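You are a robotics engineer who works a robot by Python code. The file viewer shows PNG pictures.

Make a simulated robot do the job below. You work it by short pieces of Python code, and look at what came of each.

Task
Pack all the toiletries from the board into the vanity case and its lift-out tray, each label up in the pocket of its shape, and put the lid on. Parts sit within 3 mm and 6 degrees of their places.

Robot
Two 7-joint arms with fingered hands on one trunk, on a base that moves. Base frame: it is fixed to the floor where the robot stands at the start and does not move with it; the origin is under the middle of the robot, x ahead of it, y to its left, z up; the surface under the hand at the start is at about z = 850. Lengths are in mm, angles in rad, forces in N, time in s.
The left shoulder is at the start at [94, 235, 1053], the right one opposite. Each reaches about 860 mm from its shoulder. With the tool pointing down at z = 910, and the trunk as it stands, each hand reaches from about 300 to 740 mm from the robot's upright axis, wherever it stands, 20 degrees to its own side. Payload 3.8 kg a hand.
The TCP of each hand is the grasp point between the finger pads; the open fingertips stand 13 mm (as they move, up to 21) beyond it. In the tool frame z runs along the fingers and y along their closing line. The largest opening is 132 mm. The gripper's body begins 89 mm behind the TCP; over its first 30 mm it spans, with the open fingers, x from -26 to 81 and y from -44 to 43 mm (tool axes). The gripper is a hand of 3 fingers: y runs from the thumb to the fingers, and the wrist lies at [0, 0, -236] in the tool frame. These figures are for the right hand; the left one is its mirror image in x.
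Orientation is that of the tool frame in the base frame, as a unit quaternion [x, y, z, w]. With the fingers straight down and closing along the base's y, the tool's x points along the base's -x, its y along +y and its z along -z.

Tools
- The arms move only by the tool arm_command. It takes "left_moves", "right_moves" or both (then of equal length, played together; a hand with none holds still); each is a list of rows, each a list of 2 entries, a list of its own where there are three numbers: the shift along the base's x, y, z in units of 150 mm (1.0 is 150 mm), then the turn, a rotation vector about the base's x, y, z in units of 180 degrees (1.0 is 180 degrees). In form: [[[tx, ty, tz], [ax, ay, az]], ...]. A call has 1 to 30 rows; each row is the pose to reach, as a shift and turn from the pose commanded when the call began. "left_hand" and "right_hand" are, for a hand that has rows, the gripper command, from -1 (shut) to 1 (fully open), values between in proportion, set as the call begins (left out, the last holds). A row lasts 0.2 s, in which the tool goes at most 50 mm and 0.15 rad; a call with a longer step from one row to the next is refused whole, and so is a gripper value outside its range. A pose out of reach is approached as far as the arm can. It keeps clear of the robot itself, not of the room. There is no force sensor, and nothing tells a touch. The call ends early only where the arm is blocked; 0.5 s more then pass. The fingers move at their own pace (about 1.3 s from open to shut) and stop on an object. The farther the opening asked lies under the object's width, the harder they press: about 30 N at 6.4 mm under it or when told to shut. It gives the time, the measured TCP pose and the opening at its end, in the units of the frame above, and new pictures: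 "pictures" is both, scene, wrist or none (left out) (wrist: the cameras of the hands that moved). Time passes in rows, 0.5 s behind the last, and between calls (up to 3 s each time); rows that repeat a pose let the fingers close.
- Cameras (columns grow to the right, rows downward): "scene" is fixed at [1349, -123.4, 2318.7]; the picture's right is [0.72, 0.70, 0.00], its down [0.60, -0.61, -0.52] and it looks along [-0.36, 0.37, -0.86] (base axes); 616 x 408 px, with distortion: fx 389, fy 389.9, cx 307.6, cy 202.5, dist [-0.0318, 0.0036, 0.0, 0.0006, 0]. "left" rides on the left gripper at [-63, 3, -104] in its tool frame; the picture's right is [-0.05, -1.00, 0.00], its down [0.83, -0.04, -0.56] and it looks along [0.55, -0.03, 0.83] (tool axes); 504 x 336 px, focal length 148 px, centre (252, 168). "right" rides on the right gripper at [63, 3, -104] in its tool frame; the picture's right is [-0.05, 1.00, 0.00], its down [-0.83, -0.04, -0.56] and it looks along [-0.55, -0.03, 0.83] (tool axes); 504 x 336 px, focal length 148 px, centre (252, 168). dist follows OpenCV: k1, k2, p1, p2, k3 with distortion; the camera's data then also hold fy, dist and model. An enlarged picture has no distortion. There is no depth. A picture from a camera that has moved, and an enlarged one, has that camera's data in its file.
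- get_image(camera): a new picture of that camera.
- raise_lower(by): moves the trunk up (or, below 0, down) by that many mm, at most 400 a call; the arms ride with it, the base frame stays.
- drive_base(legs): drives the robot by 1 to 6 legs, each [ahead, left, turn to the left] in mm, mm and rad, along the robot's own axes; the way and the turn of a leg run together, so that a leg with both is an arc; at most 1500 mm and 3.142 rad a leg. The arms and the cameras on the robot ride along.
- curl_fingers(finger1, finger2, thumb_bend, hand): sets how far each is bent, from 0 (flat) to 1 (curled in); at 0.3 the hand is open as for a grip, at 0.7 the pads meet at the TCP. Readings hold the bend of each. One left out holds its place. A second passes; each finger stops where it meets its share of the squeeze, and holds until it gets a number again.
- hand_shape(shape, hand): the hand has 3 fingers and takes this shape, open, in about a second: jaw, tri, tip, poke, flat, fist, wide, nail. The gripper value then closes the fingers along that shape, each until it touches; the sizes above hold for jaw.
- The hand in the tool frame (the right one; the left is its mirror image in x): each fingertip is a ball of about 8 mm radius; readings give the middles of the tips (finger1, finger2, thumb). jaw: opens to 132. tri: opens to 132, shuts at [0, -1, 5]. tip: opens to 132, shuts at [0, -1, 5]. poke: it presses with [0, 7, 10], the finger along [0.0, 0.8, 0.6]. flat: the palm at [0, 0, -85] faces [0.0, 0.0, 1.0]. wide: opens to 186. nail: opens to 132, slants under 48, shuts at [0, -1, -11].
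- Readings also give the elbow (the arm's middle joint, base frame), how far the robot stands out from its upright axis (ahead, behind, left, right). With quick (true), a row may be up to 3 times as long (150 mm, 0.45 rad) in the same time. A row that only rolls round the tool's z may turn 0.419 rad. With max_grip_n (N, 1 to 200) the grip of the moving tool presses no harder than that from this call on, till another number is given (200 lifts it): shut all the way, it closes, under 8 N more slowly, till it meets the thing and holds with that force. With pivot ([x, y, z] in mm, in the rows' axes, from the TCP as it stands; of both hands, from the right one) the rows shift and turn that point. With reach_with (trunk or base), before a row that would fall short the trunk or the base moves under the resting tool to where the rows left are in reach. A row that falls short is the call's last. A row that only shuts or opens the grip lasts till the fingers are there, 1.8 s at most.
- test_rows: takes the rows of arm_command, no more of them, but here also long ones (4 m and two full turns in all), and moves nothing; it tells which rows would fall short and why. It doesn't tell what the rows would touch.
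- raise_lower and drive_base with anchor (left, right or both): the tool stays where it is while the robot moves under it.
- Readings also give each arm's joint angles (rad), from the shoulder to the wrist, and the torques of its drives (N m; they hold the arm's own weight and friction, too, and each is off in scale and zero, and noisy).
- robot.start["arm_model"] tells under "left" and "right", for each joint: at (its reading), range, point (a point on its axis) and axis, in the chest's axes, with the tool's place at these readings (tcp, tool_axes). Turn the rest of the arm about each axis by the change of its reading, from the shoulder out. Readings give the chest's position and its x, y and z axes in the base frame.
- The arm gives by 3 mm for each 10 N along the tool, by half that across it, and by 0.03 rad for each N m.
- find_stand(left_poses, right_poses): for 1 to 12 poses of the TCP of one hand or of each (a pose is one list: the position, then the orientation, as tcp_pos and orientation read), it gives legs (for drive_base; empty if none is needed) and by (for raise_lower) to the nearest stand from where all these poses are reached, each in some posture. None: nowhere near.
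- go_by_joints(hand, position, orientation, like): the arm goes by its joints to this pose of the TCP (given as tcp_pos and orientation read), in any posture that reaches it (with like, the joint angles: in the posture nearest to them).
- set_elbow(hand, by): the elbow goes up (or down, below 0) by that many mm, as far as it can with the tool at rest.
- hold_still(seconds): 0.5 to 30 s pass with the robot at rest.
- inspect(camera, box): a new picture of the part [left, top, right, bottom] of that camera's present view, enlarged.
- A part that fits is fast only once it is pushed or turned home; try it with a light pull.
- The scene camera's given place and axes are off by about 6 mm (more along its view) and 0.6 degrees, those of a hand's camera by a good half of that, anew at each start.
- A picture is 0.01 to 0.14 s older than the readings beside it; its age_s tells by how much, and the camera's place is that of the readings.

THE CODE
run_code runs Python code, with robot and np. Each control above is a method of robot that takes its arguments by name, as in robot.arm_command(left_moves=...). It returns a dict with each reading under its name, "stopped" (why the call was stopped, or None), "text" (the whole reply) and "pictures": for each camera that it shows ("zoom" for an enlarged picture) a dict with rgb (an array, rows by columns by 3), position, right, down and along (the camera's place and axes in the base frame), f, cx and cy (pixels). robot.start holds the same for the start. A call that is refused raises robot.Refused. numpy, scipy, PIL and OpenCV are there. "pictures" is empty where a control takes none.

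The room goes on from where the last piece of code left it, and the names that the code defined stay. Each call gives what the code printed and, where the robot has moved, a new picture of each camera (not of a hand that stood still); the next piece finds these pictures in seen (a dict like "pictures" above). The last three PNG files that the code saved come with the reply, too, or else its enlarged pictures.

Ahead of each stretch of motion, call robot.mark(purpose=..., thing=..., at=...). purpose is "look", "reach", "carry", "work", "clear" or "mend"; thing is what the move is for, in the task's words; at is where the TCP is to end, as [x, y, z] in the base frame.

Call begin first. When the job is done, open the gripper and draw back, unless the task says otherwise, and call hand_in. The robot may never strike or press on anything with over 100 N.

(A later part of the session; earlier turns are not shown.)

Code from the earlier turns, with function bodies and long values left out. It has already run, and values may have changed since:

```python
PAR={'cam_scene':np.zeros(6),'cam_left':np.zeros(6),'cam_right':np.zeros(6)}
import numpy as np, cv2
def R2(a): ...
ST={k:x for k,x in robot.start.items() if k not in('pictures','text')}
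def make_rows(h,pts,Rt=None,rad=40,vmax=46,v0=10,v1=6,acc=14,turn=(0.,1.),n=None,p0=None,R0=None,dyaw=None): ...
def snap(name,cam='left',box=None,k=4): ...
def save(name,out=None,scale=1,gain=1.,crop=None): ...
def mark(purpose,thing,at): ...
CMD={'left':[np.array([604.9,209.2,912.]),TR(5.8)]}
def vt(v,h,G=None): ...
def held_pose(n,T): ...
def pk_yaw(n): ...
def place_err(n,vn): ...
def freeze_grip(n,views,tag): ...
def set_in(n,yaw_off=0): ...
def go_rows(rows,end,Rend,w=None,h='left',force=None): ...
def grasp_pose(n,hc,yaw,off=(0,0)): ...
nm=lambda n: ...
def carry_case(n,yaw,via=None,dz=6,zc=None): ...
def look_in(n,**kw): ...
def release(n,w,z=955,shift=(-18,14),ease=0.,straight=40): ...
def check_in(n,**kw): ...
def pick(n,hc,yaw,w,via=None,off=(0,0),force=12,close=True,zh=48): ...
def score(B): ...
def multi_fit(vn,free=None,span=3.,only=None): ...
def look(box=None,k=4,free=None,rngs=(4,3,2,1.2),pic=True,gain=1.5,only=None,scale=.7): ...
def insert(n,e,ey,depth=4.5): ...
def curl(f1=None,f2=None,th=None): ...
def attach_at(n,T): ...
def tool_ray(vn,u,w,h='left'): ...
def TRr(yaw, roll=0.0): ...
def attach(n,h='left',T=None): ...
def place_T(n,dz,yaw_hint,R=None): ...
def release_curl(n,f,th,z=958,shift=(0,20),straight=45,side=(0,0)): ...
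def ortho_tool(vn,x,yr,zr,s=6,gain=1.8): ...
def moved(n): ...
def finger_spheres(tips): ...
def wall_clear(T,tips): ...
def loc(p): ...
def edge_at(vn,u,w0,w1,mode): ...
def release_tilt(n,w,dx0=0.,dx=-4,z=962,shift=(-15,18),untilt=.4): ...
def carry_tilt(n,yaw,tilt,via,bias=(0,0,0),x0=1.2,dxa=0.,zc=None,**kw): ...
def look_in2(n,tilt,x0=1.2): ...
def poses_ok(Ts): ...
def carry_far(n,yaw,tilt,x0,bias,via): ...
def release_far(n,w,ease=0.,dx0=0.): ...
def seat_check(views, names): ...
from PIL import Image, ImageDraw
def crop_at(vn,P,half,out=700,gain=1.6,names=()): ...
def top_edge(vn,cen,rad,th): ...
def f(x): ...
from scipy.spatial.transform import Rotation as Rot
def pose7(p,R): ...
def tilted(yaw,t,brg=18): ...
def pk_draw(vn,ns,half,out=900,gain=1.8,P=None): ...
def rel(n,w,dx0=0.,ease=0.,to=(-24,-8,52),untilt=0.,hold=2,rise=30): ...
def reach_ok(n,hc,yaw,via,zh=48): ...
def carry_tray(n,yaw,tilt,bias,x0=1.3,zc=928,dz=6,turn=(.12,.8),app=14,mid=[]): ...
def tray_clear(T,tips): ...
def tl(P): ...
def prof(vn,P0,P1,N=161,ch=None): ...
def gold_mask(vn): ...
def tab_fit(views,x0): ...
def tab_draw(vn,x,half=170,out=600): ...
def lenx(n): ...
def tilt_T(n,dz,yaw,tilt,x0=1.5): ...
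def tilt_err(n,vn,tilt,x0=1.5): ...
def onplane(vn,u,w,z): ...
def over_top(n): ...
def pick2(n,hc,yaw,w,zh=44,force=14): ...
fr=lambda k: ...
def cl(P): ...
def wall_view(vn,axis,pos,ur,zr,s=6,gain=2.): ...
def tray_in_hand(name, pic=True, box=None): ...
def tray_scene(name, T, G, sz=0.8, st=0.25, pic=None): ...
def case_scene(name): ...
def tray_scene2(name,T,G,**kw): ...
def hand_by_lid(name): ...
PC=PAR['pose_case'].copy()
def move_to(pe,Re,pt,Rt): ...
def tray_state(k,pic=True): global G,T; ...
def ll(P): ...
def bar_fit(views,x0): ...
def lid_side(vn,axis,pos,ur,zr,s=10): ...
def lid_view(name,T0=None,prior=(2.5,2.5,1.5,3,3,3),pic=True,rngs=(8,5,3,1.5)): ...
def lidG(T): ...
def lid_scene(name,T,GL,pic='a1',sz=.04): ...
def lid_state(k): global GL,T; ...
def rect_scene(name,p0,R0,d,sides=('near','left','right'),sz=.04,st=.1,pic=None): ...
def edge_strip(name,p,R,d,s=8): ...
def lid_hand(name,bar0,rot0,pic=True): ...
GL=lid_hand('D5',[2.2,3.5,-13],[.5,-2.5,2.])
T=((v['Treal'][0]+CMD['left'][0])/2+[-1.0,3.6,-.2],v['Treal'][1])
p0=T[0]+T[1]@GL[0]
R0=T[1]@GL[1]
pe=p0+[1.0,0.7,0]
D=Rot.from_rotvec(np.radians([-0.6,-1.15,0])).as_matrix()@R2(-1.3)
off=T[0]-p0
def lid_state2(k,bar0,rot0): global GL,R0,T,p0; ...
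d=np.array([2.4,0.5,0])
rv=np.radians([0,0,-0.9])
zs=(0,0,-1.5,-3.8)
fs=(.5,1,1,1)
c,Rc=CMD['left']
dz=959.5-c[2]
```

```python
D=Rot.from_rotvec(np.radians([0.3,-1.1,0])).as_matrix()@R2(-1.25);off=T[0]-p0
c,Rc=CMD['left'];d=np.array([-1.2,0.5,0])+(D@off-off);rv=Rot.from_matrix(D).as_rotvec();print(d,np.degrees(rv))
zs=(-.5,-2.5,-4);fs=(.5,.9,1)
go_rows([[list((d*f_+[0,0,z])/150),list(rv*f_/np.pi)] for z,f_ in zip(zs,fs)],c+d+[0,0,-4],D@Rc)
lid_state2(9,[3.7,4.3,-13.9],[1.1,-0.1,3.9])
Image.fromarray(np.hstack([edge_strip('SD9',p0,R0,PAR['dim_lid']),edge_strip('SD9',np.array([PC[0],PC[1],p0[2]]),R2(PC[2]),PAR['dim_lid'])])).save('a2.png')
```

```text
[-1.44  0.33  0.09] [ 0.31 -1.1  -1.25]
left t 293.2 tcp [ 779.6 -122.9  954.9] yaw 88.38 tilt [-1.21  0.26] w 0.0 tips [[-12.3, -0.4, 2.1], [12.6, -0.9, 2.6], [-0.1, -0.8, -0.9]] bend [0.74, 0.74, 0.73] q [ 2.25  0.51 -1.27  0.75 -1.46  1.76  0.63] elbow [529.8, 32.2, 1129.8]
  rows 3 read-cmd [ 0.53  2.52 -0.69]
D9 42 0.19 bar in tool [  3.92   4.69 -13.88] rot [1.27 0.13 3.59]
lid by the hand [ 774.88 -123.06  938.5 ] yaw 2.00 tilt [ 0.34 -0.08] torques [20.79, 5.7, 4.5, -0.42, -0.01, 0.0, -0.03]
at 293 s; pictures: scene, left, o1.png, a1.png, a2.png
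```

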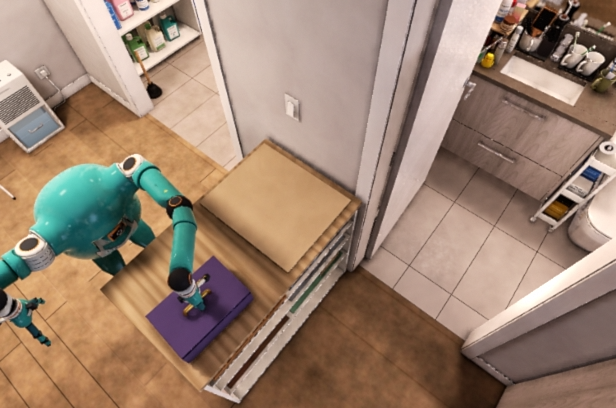

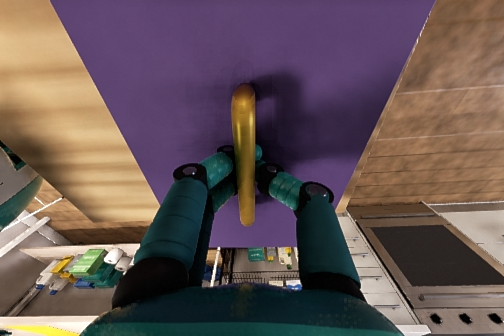

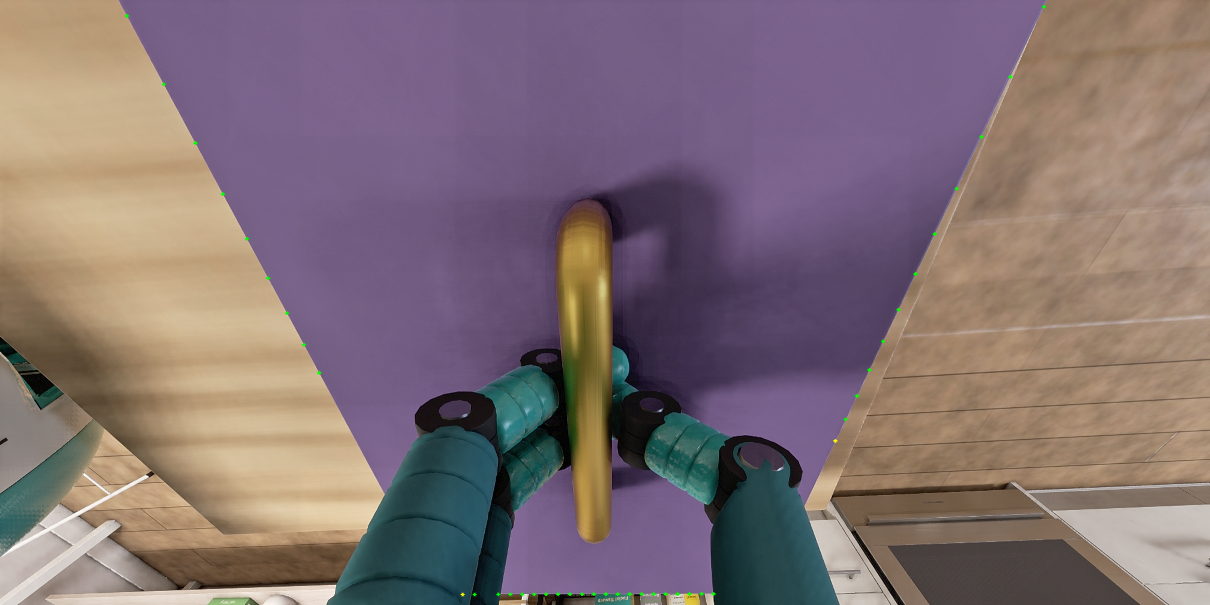

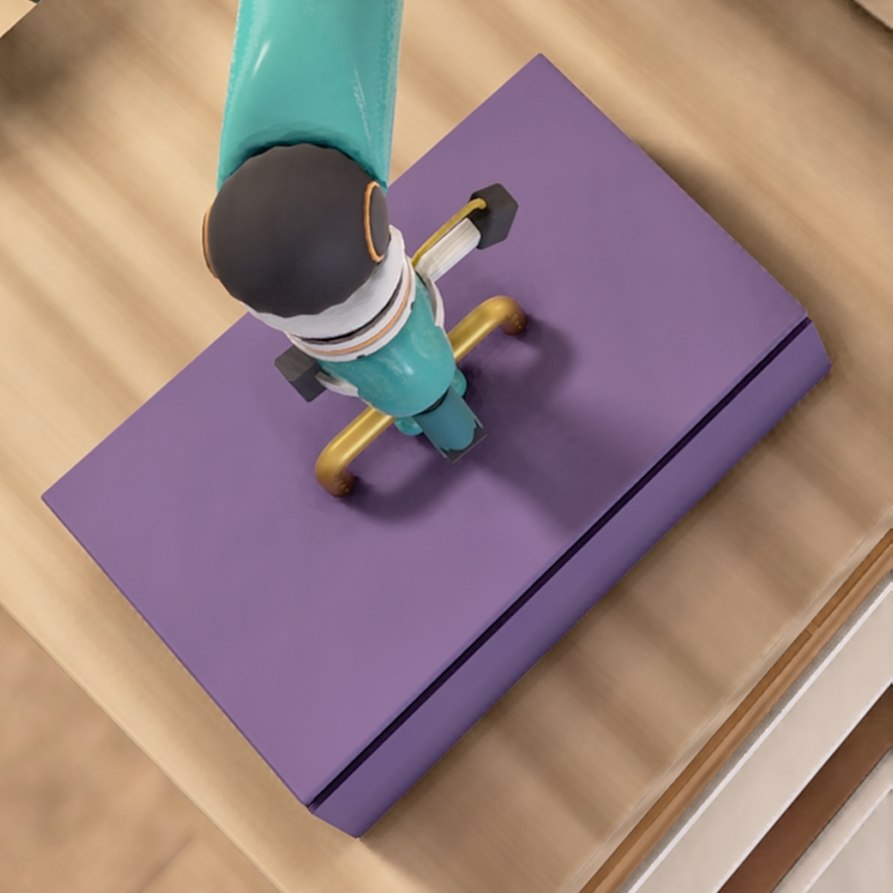

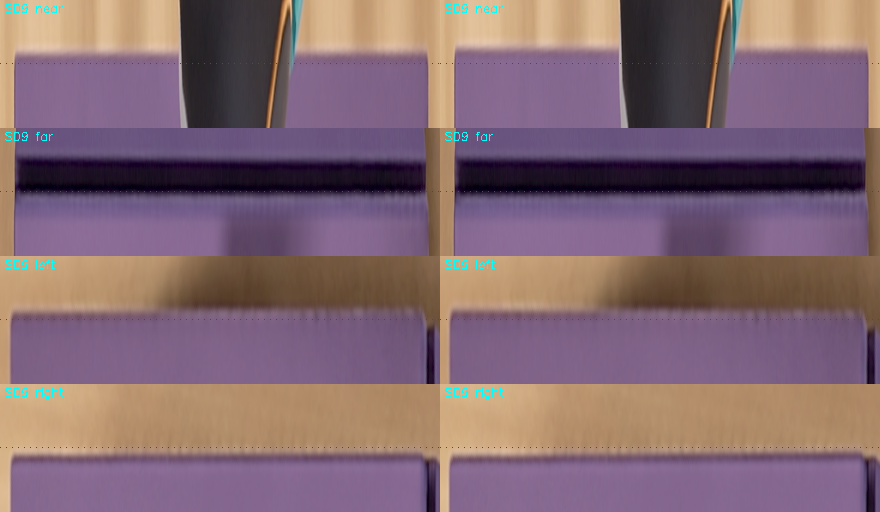

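```python
c,Rc=CMD['left'];d=np.array([1.15,-0.6,0]);rv=np.radians([0,-0.25,0.05]);R1=Rot.from_rotvec(rv).as_matrix()@Rc
go_rows([[list((d+[0,0,z])/150),list(rv/np.pi)] for z in (-0.3,-2,-4.5,-7,-9)],c+d+[0,0,-9],R1)
lid_state2(10,[3.9,4.6,-14.2],[1.2,0.1,3.6])
```

```text
left t 294.4 tcp [ 780.3 -124.6  946.6] yaw 88.38 tilt [-1.21  0.1 ] w 0.0 tips [[-12.3, -0.4, 2.1], [12.6, -0.9, 2.6], [-0.1, -0.8, -0.9]] bend [0.74, 0.74, 0.73] q [ 2.24  0.51 -1.27  0.76 -1.47  1.75  0.64] elbow [530.7, 36.7, 1126.2]
  rows 5 read-cmd [0.08 1.42 0.01]
D10 40 0.11 bar in tool [  4.12   4.73 -14.02] rot [ 1.21 -0.05  3.68]
lid by the hand [ 776.   -124.31  930.38] yaw 2.09 tilt [ 0.06 -0.07] torques [17.86, 5.28, 3.88, -0.05, -0.19, -0.17, 0.03]
at 294 s; pictures: scene, left, o1.png, a1.png, a2.png
```

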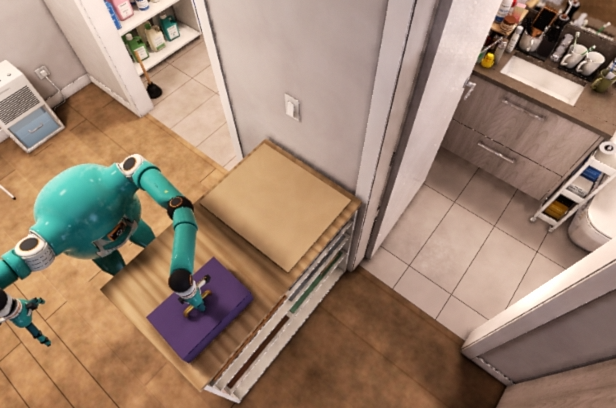

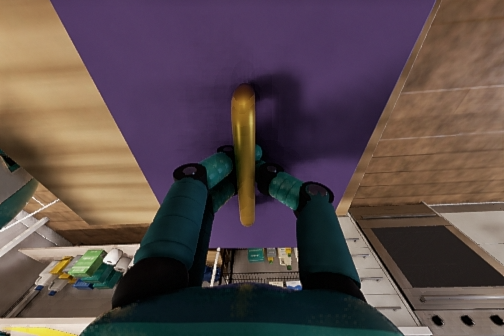

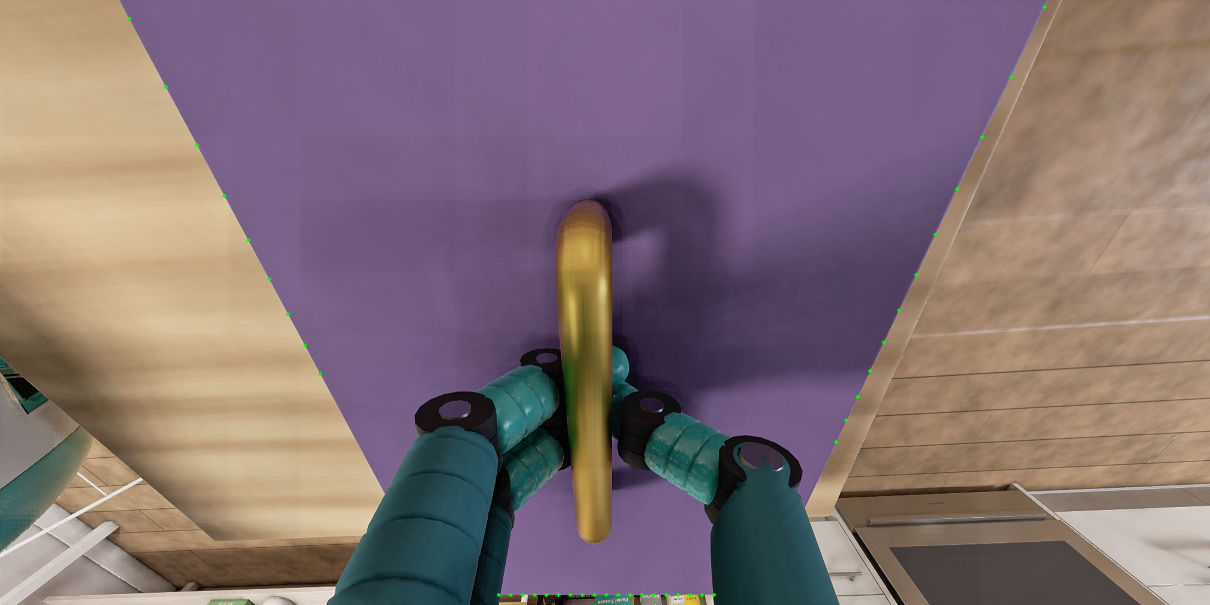

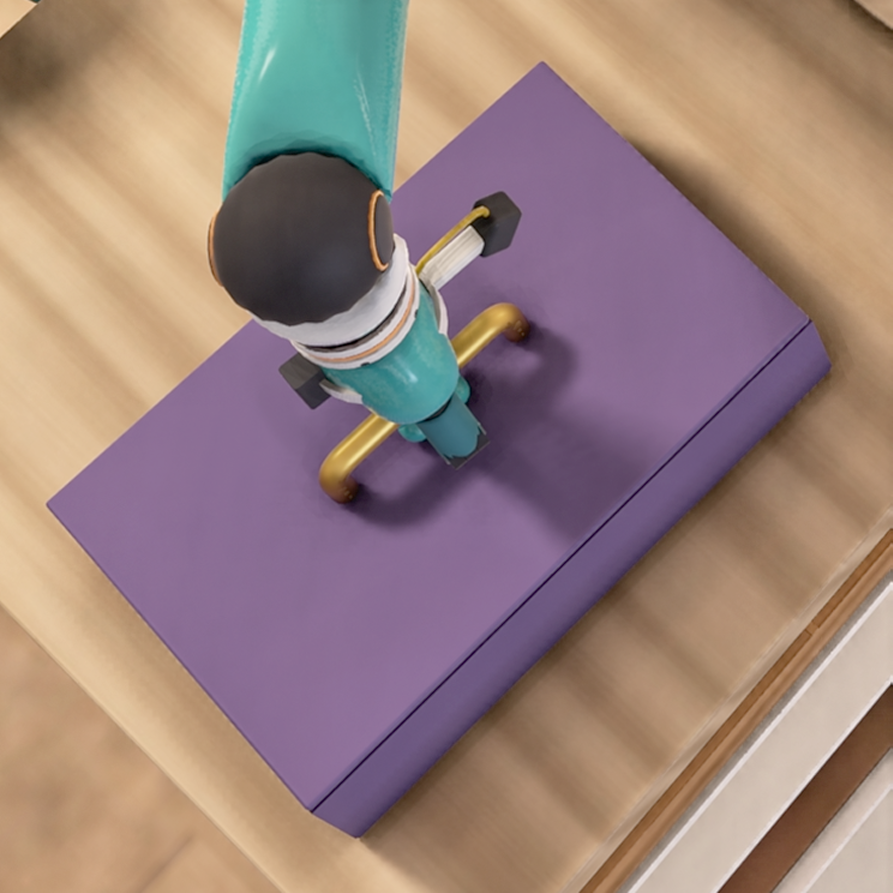

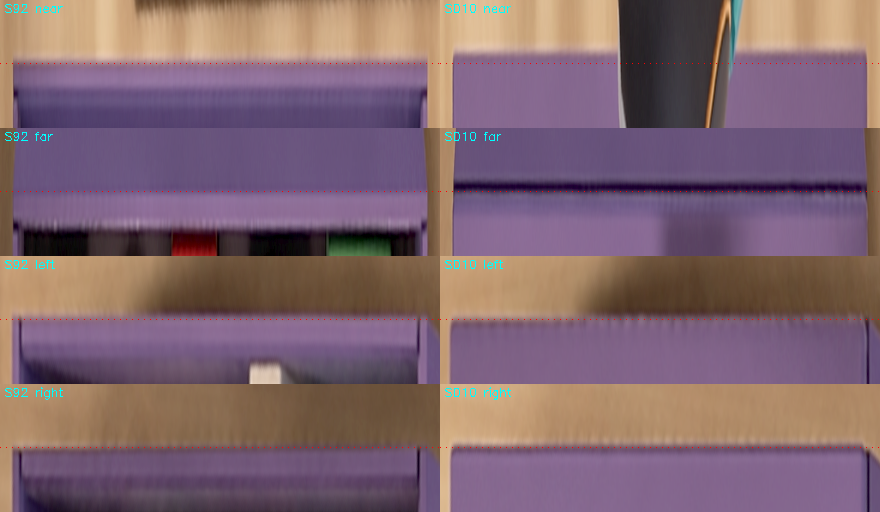

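```python
c,Rc=CMD['left'];ZN=c[2];mark('work','lid',c+[0,0,-1])
go_rows([[[.3/150,0,z/150],[0,0,0]] for z in (-2.5,-5.5,-8.5,-8.5)],c+[.3,0,-8.5],Rc)
lid_state2(11,[4.1,4.7,-14.6],[1.2,0.,3.6])
Image.fromarray(np.hstack([edge_strip(k,np.array([PC[0],PC[1],929.9]),R2(PC[2]),PAR['dim_lid']) for k in ('SD10','SD11')])).save('a2.png')
```

```text
left t 295.5 tcp [ 778.5 -123.8  946.4] yaw 88.21 tilt [-1.22 -0.22] w 0.0 tips [[-11.8, -0.8, 0.9], [11.7, -2.3, 1.7], [-0.1, -0.8, -0.9]] bend [0.74, 0.75, 0.73] q [ 2.24  0.52 -1.27  0.78 -1.47  1.74  0.65] elbow [532.1, 39.7, 1124.5]
  rows 4 read-cmd [-2.02  2.22  8.31]
D11 40 0.15 bar in tool [  3.92   3.57 -15.06] rot [1.23 0.49 3.74]
lid by the hand [ 776.36 -123.8   926.65] yaw 2.05 tilt [ 0.2  -0.12] torques [11.1, 3.04, 1.09, 0.32, -0.11, -0.76, 0.0]
at 296 s; pictures: scene, o1.png, a1.png, a2.png
```

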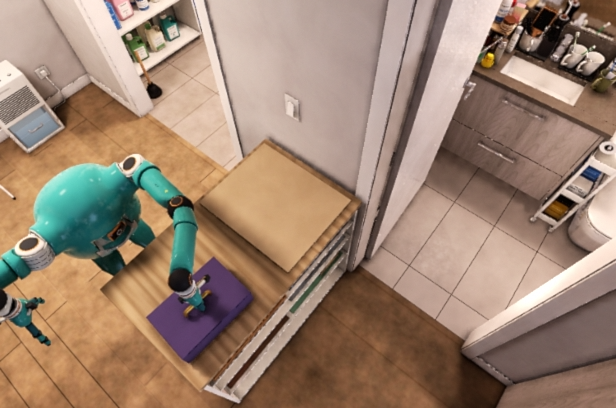

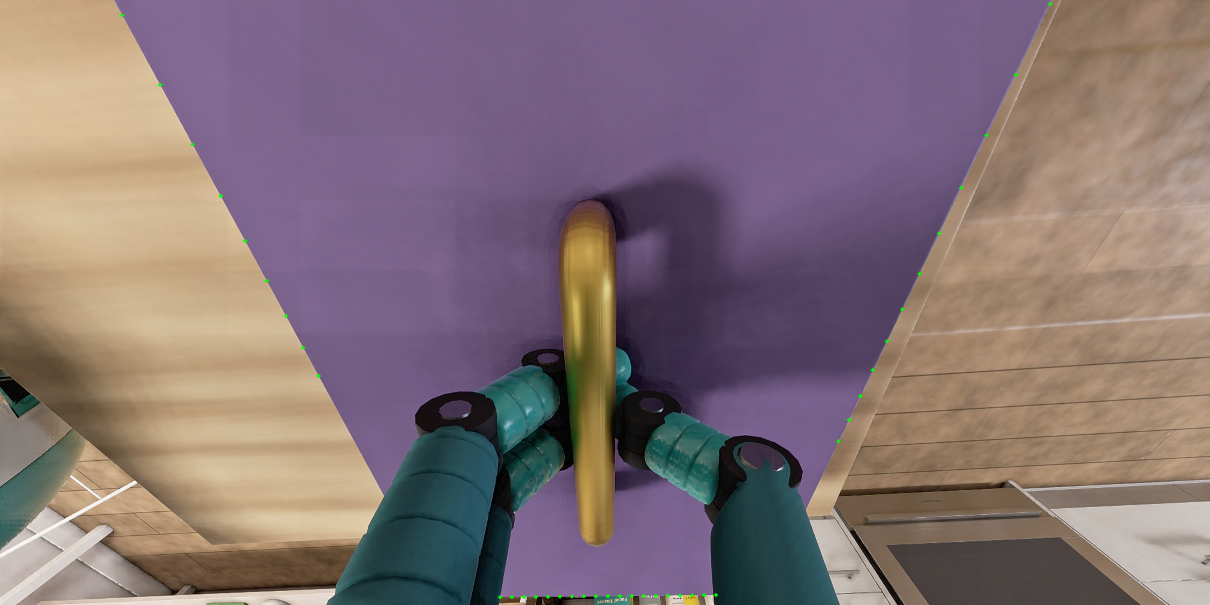

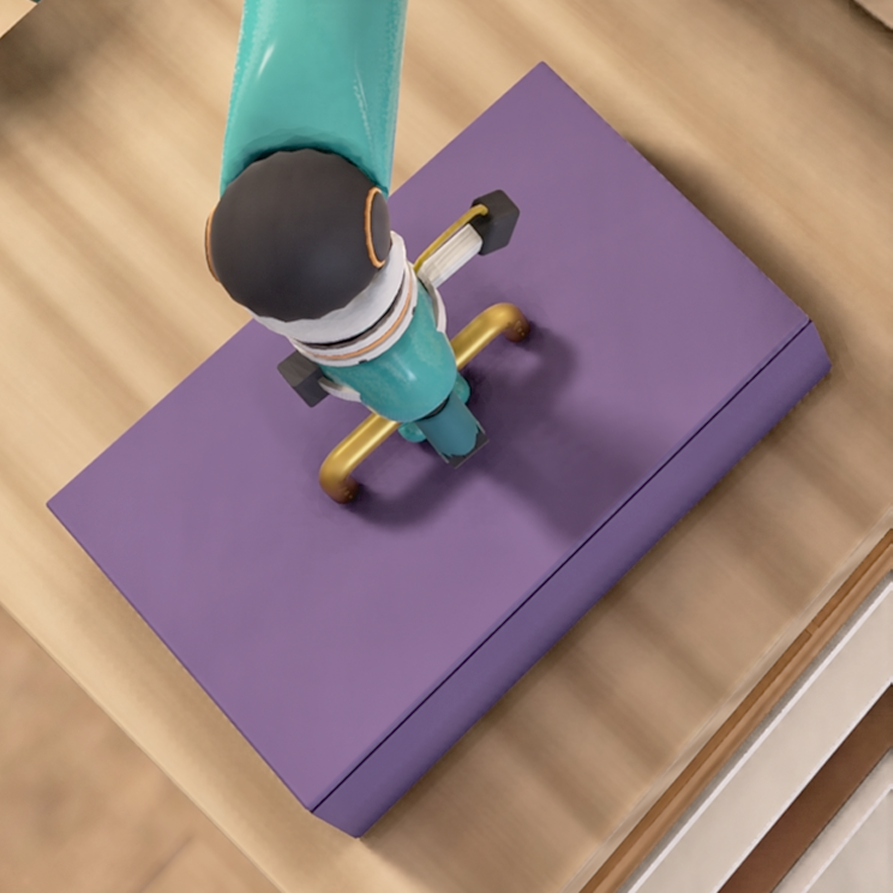

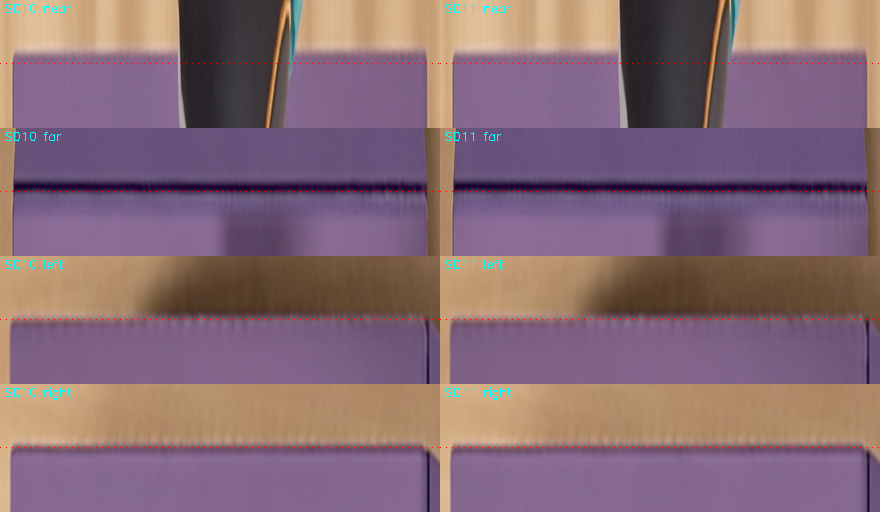

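```python
c,Rc=CMD['left'];dz=ZN+3-c[2]
go_rows([[[0,0,dz*f_/150],[0,0,0]] for f_ in (.45,.8,1)],c+[0,0,dz],Rc)
lid_state2(12,[4.1,4.6,-14.0],[1.2,0.,3.6])
Image.fromarray(np.hstack([edge_strip(k,np.array([PC[0],PC[1],929.9]),R2(PC[2]),PAR['dim_lid']) for k in ('SD11','SD12')])).save('a2.png')
```

```text
left t 296.5 tcp [ 779.  -123.8  950.3] yaw 88.38 tilt [-1.13  0.02] w 0.0 tips [[-12.9, 0.1, 2.0], [11.8, -1.2, 1.8], [-0.1, -0.8, -0.9]] bend [0.74, 0.74, 0.74] q [ 2.24  0.51 -1.27  0.76 -1.47  1.75  0.64] elbow [532.7, 33.5, 1127.7]
  rows 3 read-cmd [-1.52  2.22  0.71]
D12 41 0.18 bar in tool [  4.14   4.68 -14.1 ] rot [ 1.27 -0.33  3.63]
lid by the hand [ 776.33 -124.21  932.93] yaw 2.08 tilt [-0.43 -0.17] torques [21.34, 5.48, 4.7, -0.23, 0.0, 0.0, -0.01]
at 296 s; pictures: scene, o1.png, a1.png, a2.png
```

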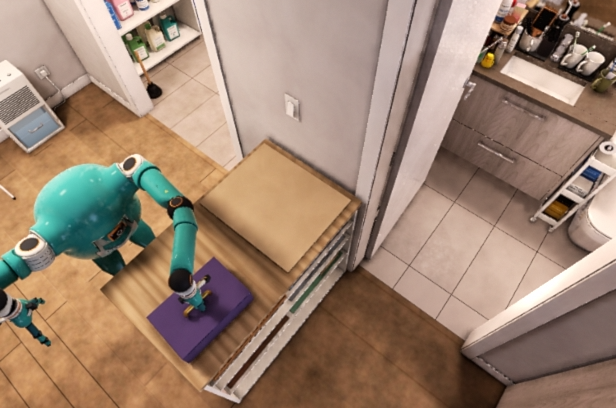

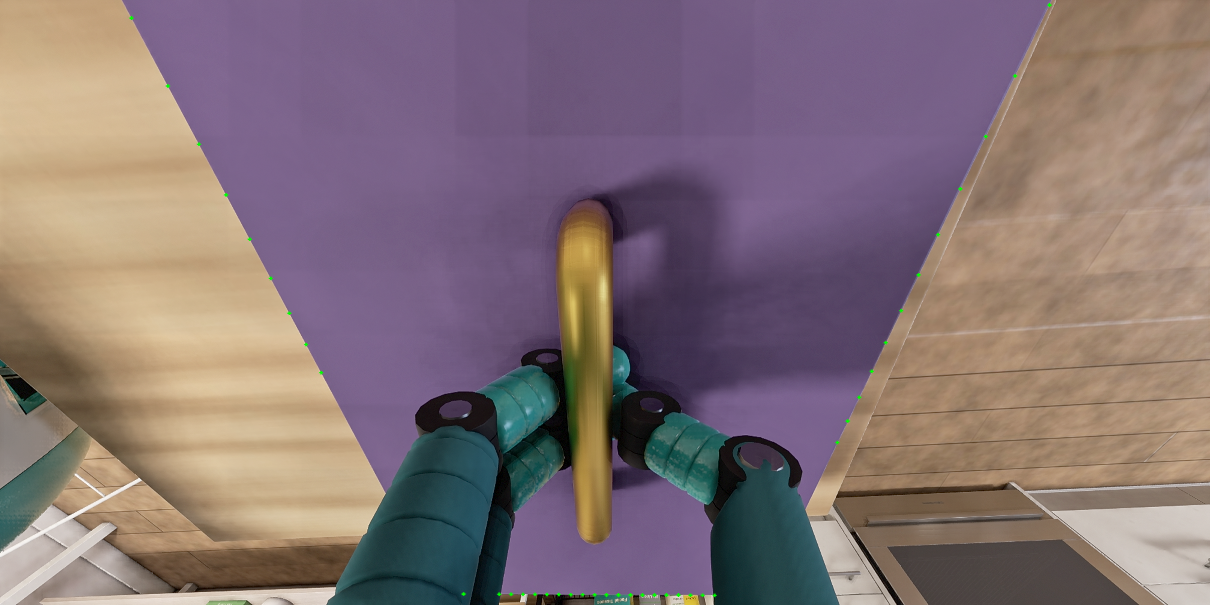

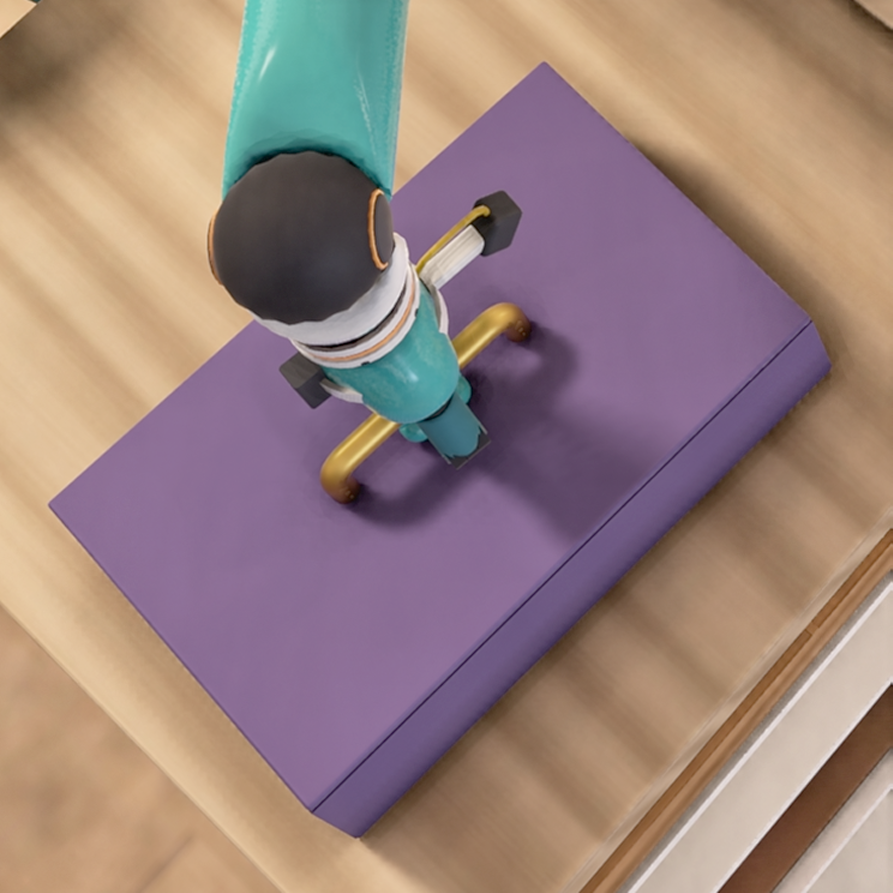

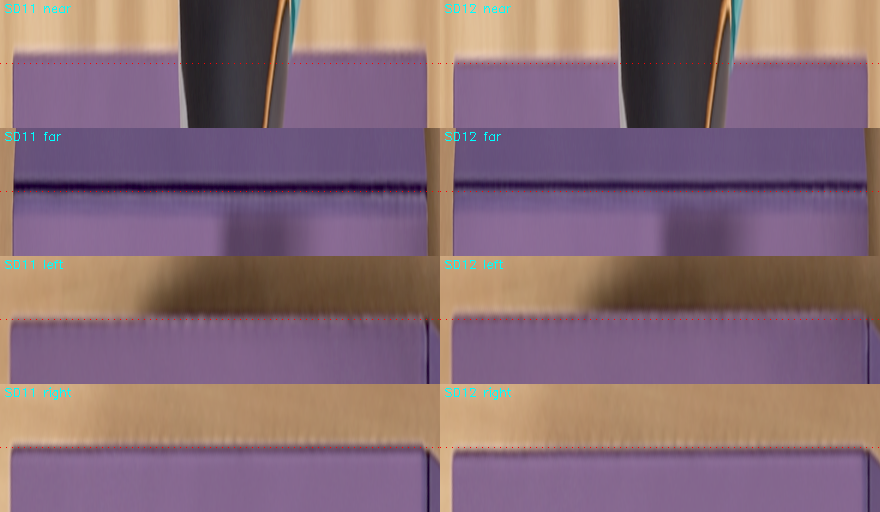

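```python
c,Rc=CMD['left'];mark('work','lid',[c[0],c[1],ZN]);z0=ZN-c[2]
go_rows([[[0,0,(z0+z)/150],[0,0,0]] for z in (0.5,-4,-9,-13,-13,-7,-1)],c+[0,0,z0-1],Rc)
lid_state2(13,[4.1,4.6,-14.3],[1.2,0.,3.6])
Image.fromarray(np.hstack([edge_strip('S92',np.array([PC[0],PC[1],926.0]),R2(PC[2]),PAR['dim_case'][:2]),edge_strip('SD13',np.array([PC[0],PC[1],929.9]),R2(PC[2]),PAR['dim_lid'])])).save('a2.png')
```

```text
left t 298.1 tcp [ 779.5 -124.2  946.9] yaw 88.38 tilt [-1.14 -0.15] w 0.0 tips [[-12.1, -1.1, 1.6], [12.6, -1.3, 1.8], [-0.1, -0.8, -0.9]] bend [0.74, 0.74, 0.74] q [ 2.24  0.51 -1.27  0.77 -1.47  1.74  0.64] elbow [533.3, 39.2, 1126.6]
  rows 7 read-cmd [-1.02  1.82  1.31]
D13 41 0.23 bar in tool [  4.05   4.09 -14.75] rot [1.22 0.24 3.69]
lid by the hand [ 776.54 -124.08  930.51] yaw 2.04 tilt [ 0.08 -0.14] torques [19.55, 4.77, 3.96, -0.23, 0.0, 0.08, 0.1]
at 298 s; pictures: scene, o1.png, a1.png, a2.png
```

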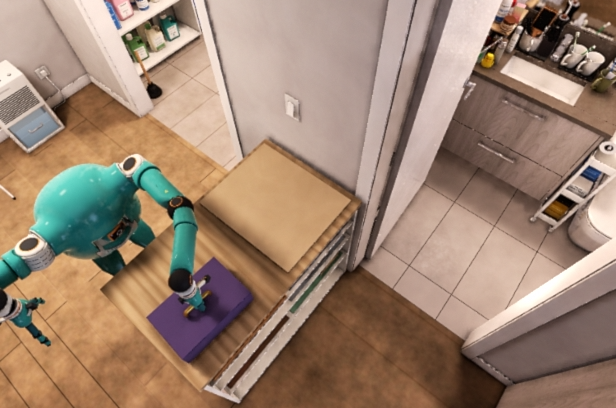

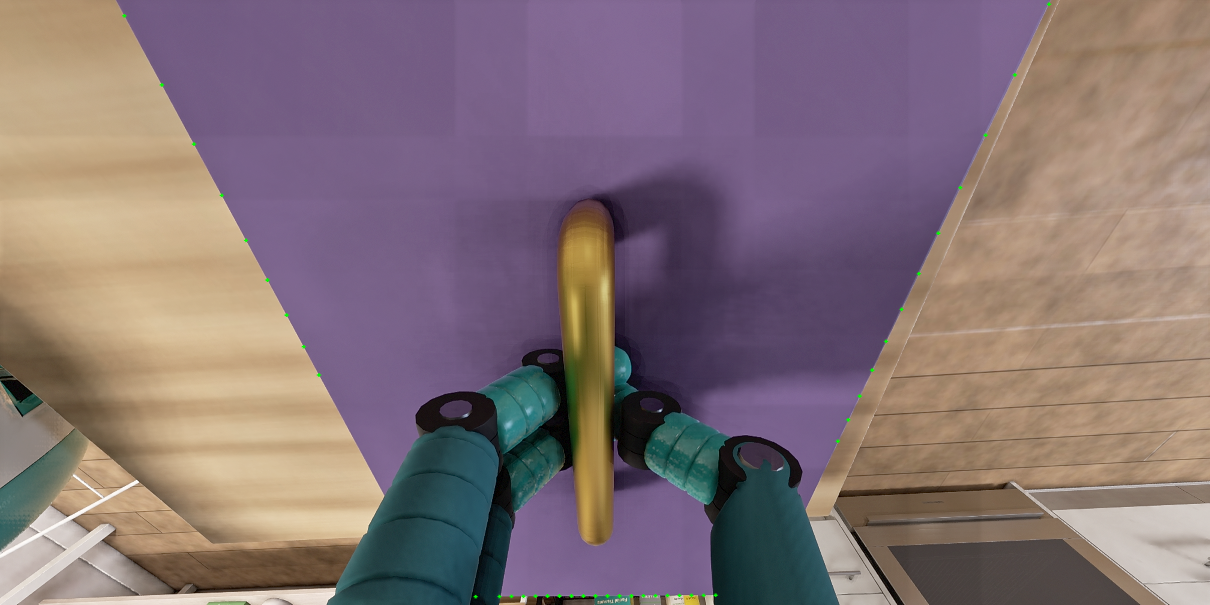

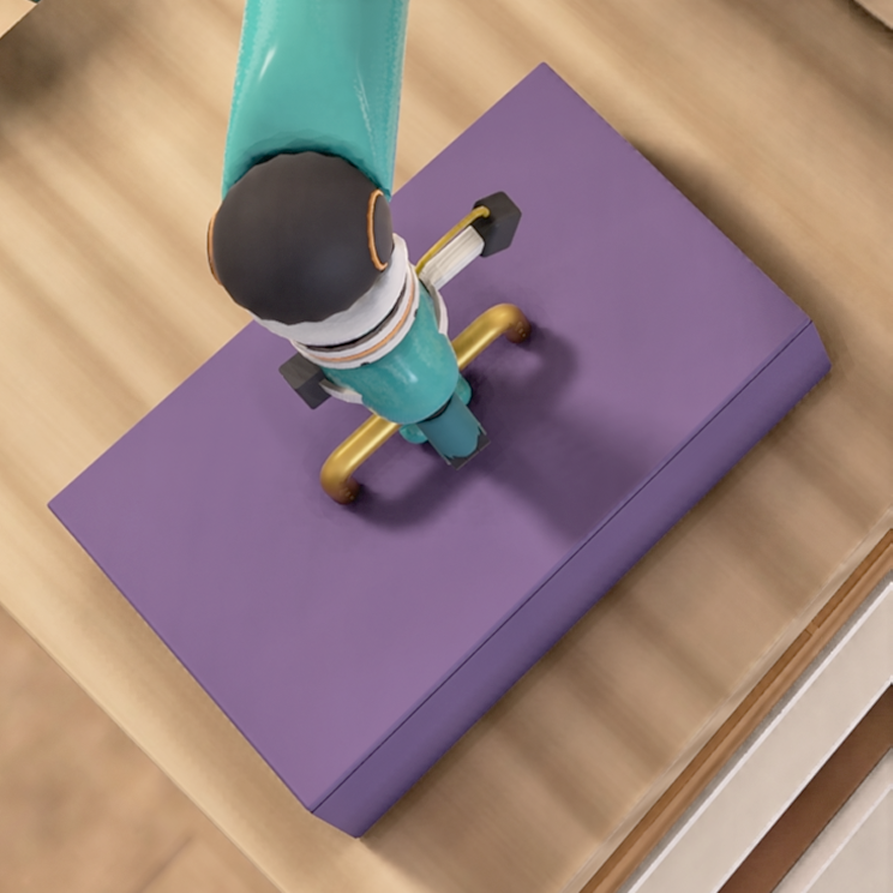

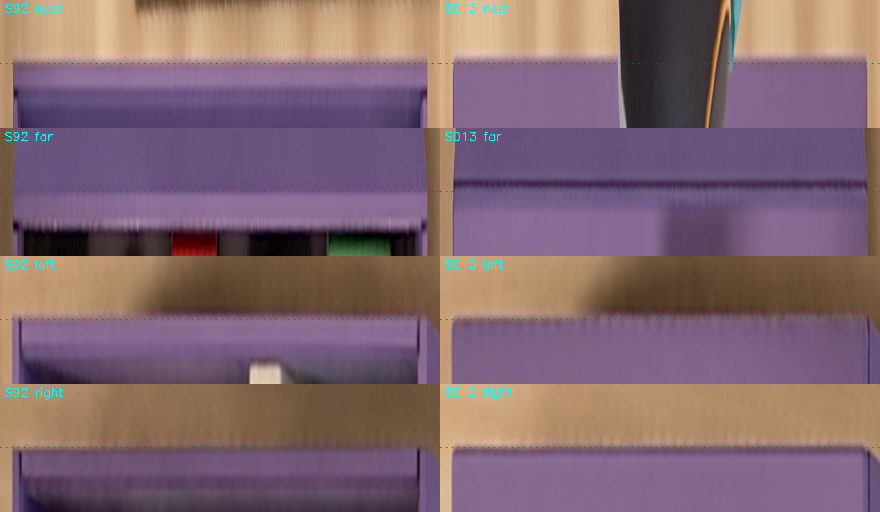

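```python
c,Rc=CMD['left'];up=np.array([610.,-20,1035]);mark('clear','lid',up);c1=c+[-1,0,5.5]
rr=make_rows('left',[c1+[-2,0,72],up],None,p0=c1,R0=Rc,rad=22,v0=8,v1=8)
rows=[[[0,0,2.5/150],[0,0,0]],[[-.5/150,0,4.5/150],[0,0,0]],[[-1/150,0,5.5/150],[0,0,0]]]+[[list(np.array(r_[0])+(c1-c)/150),r_[1]] for r_ in rr]
t=robot.test_rows(left_moves=rows)['text'].split('\n')[0];assert 'every row' in t,t
print(np.round(c+np.array([r_[0] for r_ in rows])*150))
go_rows(rows,up,Rc,w=80)
snap('SE','scene',[138,248,262,372],6);save('SE','a1',scale=1.2,gain=1.5)
v=snap('LE',k=4);save('LE','o1',scale=.7,gain=1.5)
Image.fromarray(np.hstack([edge_strip('S92',np.array([PC[0],PC[1],926.0]),R2(PC[2]),PAR['dim_case'][:2]),edge_strip('SE',np.array([PC[0],PC[1],929.9]),R2(PC[2]),PAR['dim_lid'])])).save('a2.png')
```

```text
[[ 781. -126.  948.]
 [ 780. -126.  950.]
 [ 780. -126.  951.]
 [ 779. -126.  966.]
 [ 778. -126.  994.]
 [ 762. -116. 1024.]
 [ 724.  -92. 1027.]
 [ 688.  -70. 1029.]
 [ 659.  -51. 1032.]
 [ 636.  -36. 1033.]
 [ 620.  -26. 1034.]
 [ 610.  -20. 1035.]]
left t 301.0 tcp [ 609.2  -19.9 1033.3] yaw 88.38 tilt [-1.14 -0.15] w 79.6 tips [[-12.3, 48.3, 5.6], [12.2, 48.3, 4.4], [-0.3, -49.2, 4.1]] bend [0.46, 0.46, 0.46] q [ 2.36  1.17 -1.28  1.73 -1.13  1.78  1.03] elbow [443.3, 221.5, 1186.9]
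  rows 12 read-cmd [-0.8  0.1 -1.7]
at 301 s; pictures: scene, left, a1.png, o1.png, a2.png
```

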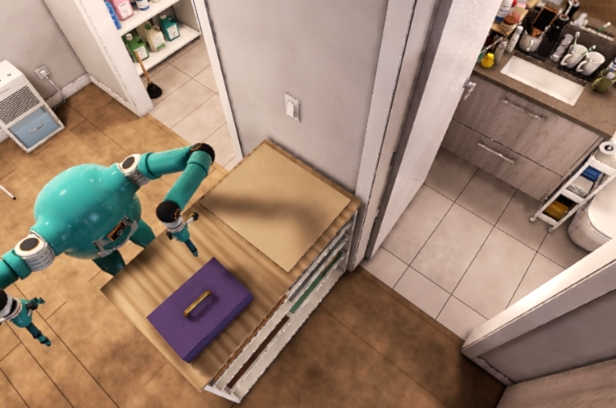

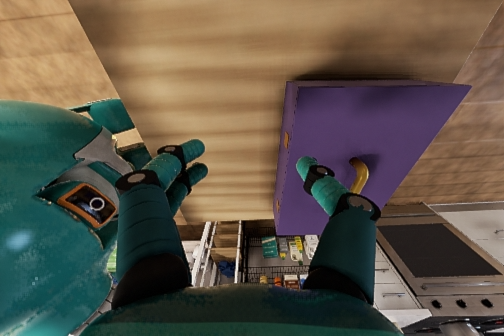

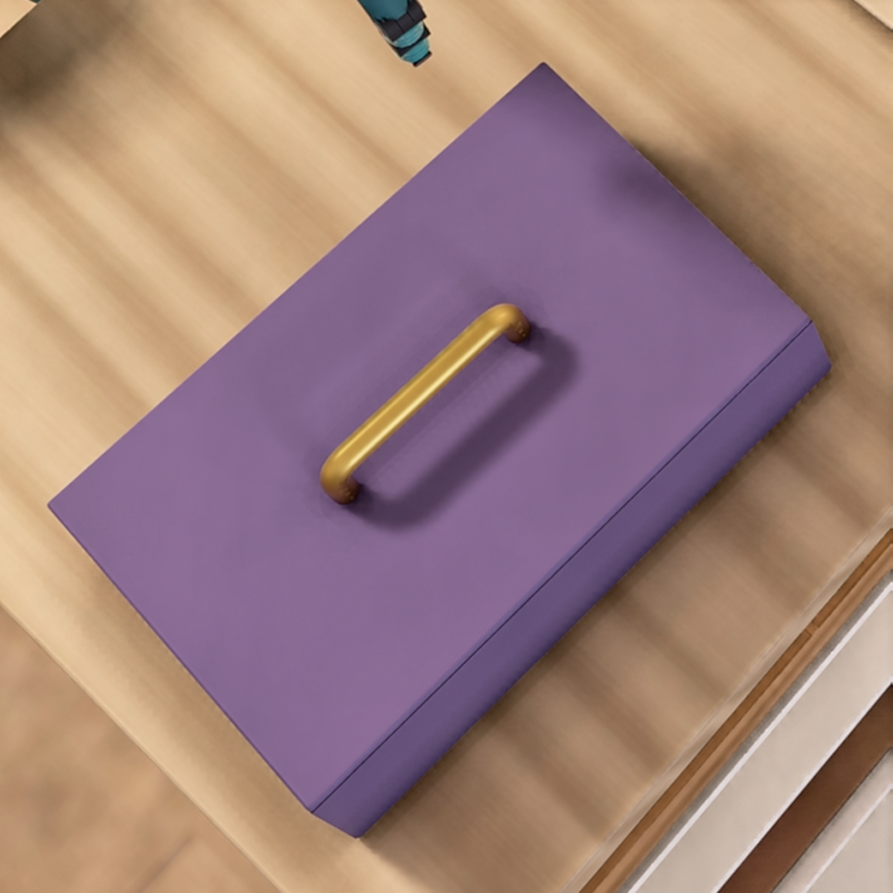

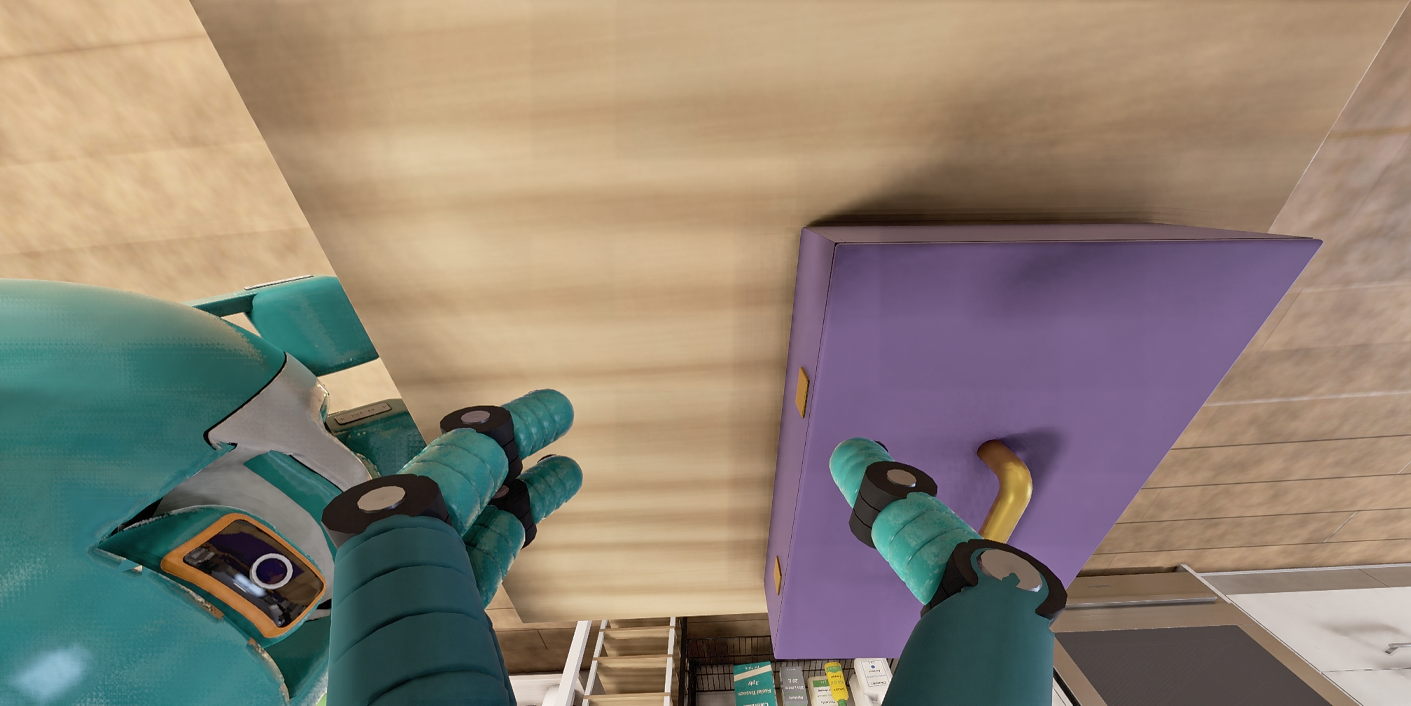

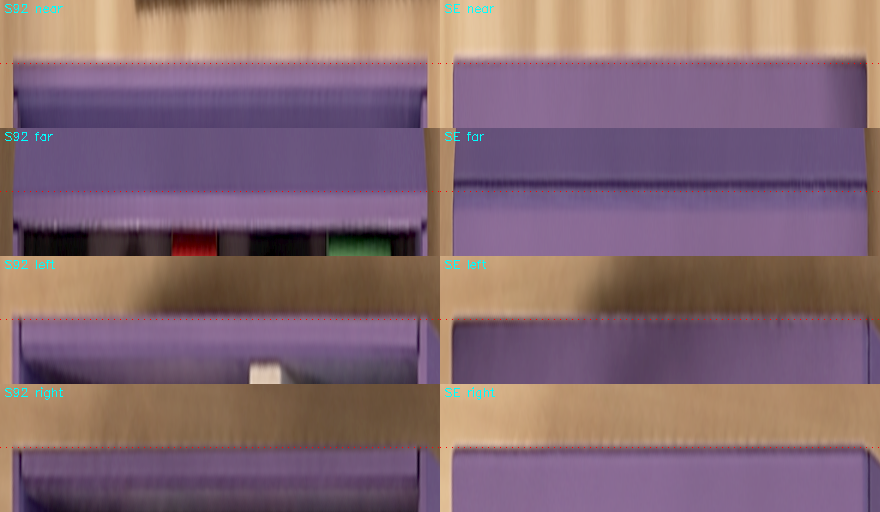

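Request:
hand_in()

```text
Handed in.
```

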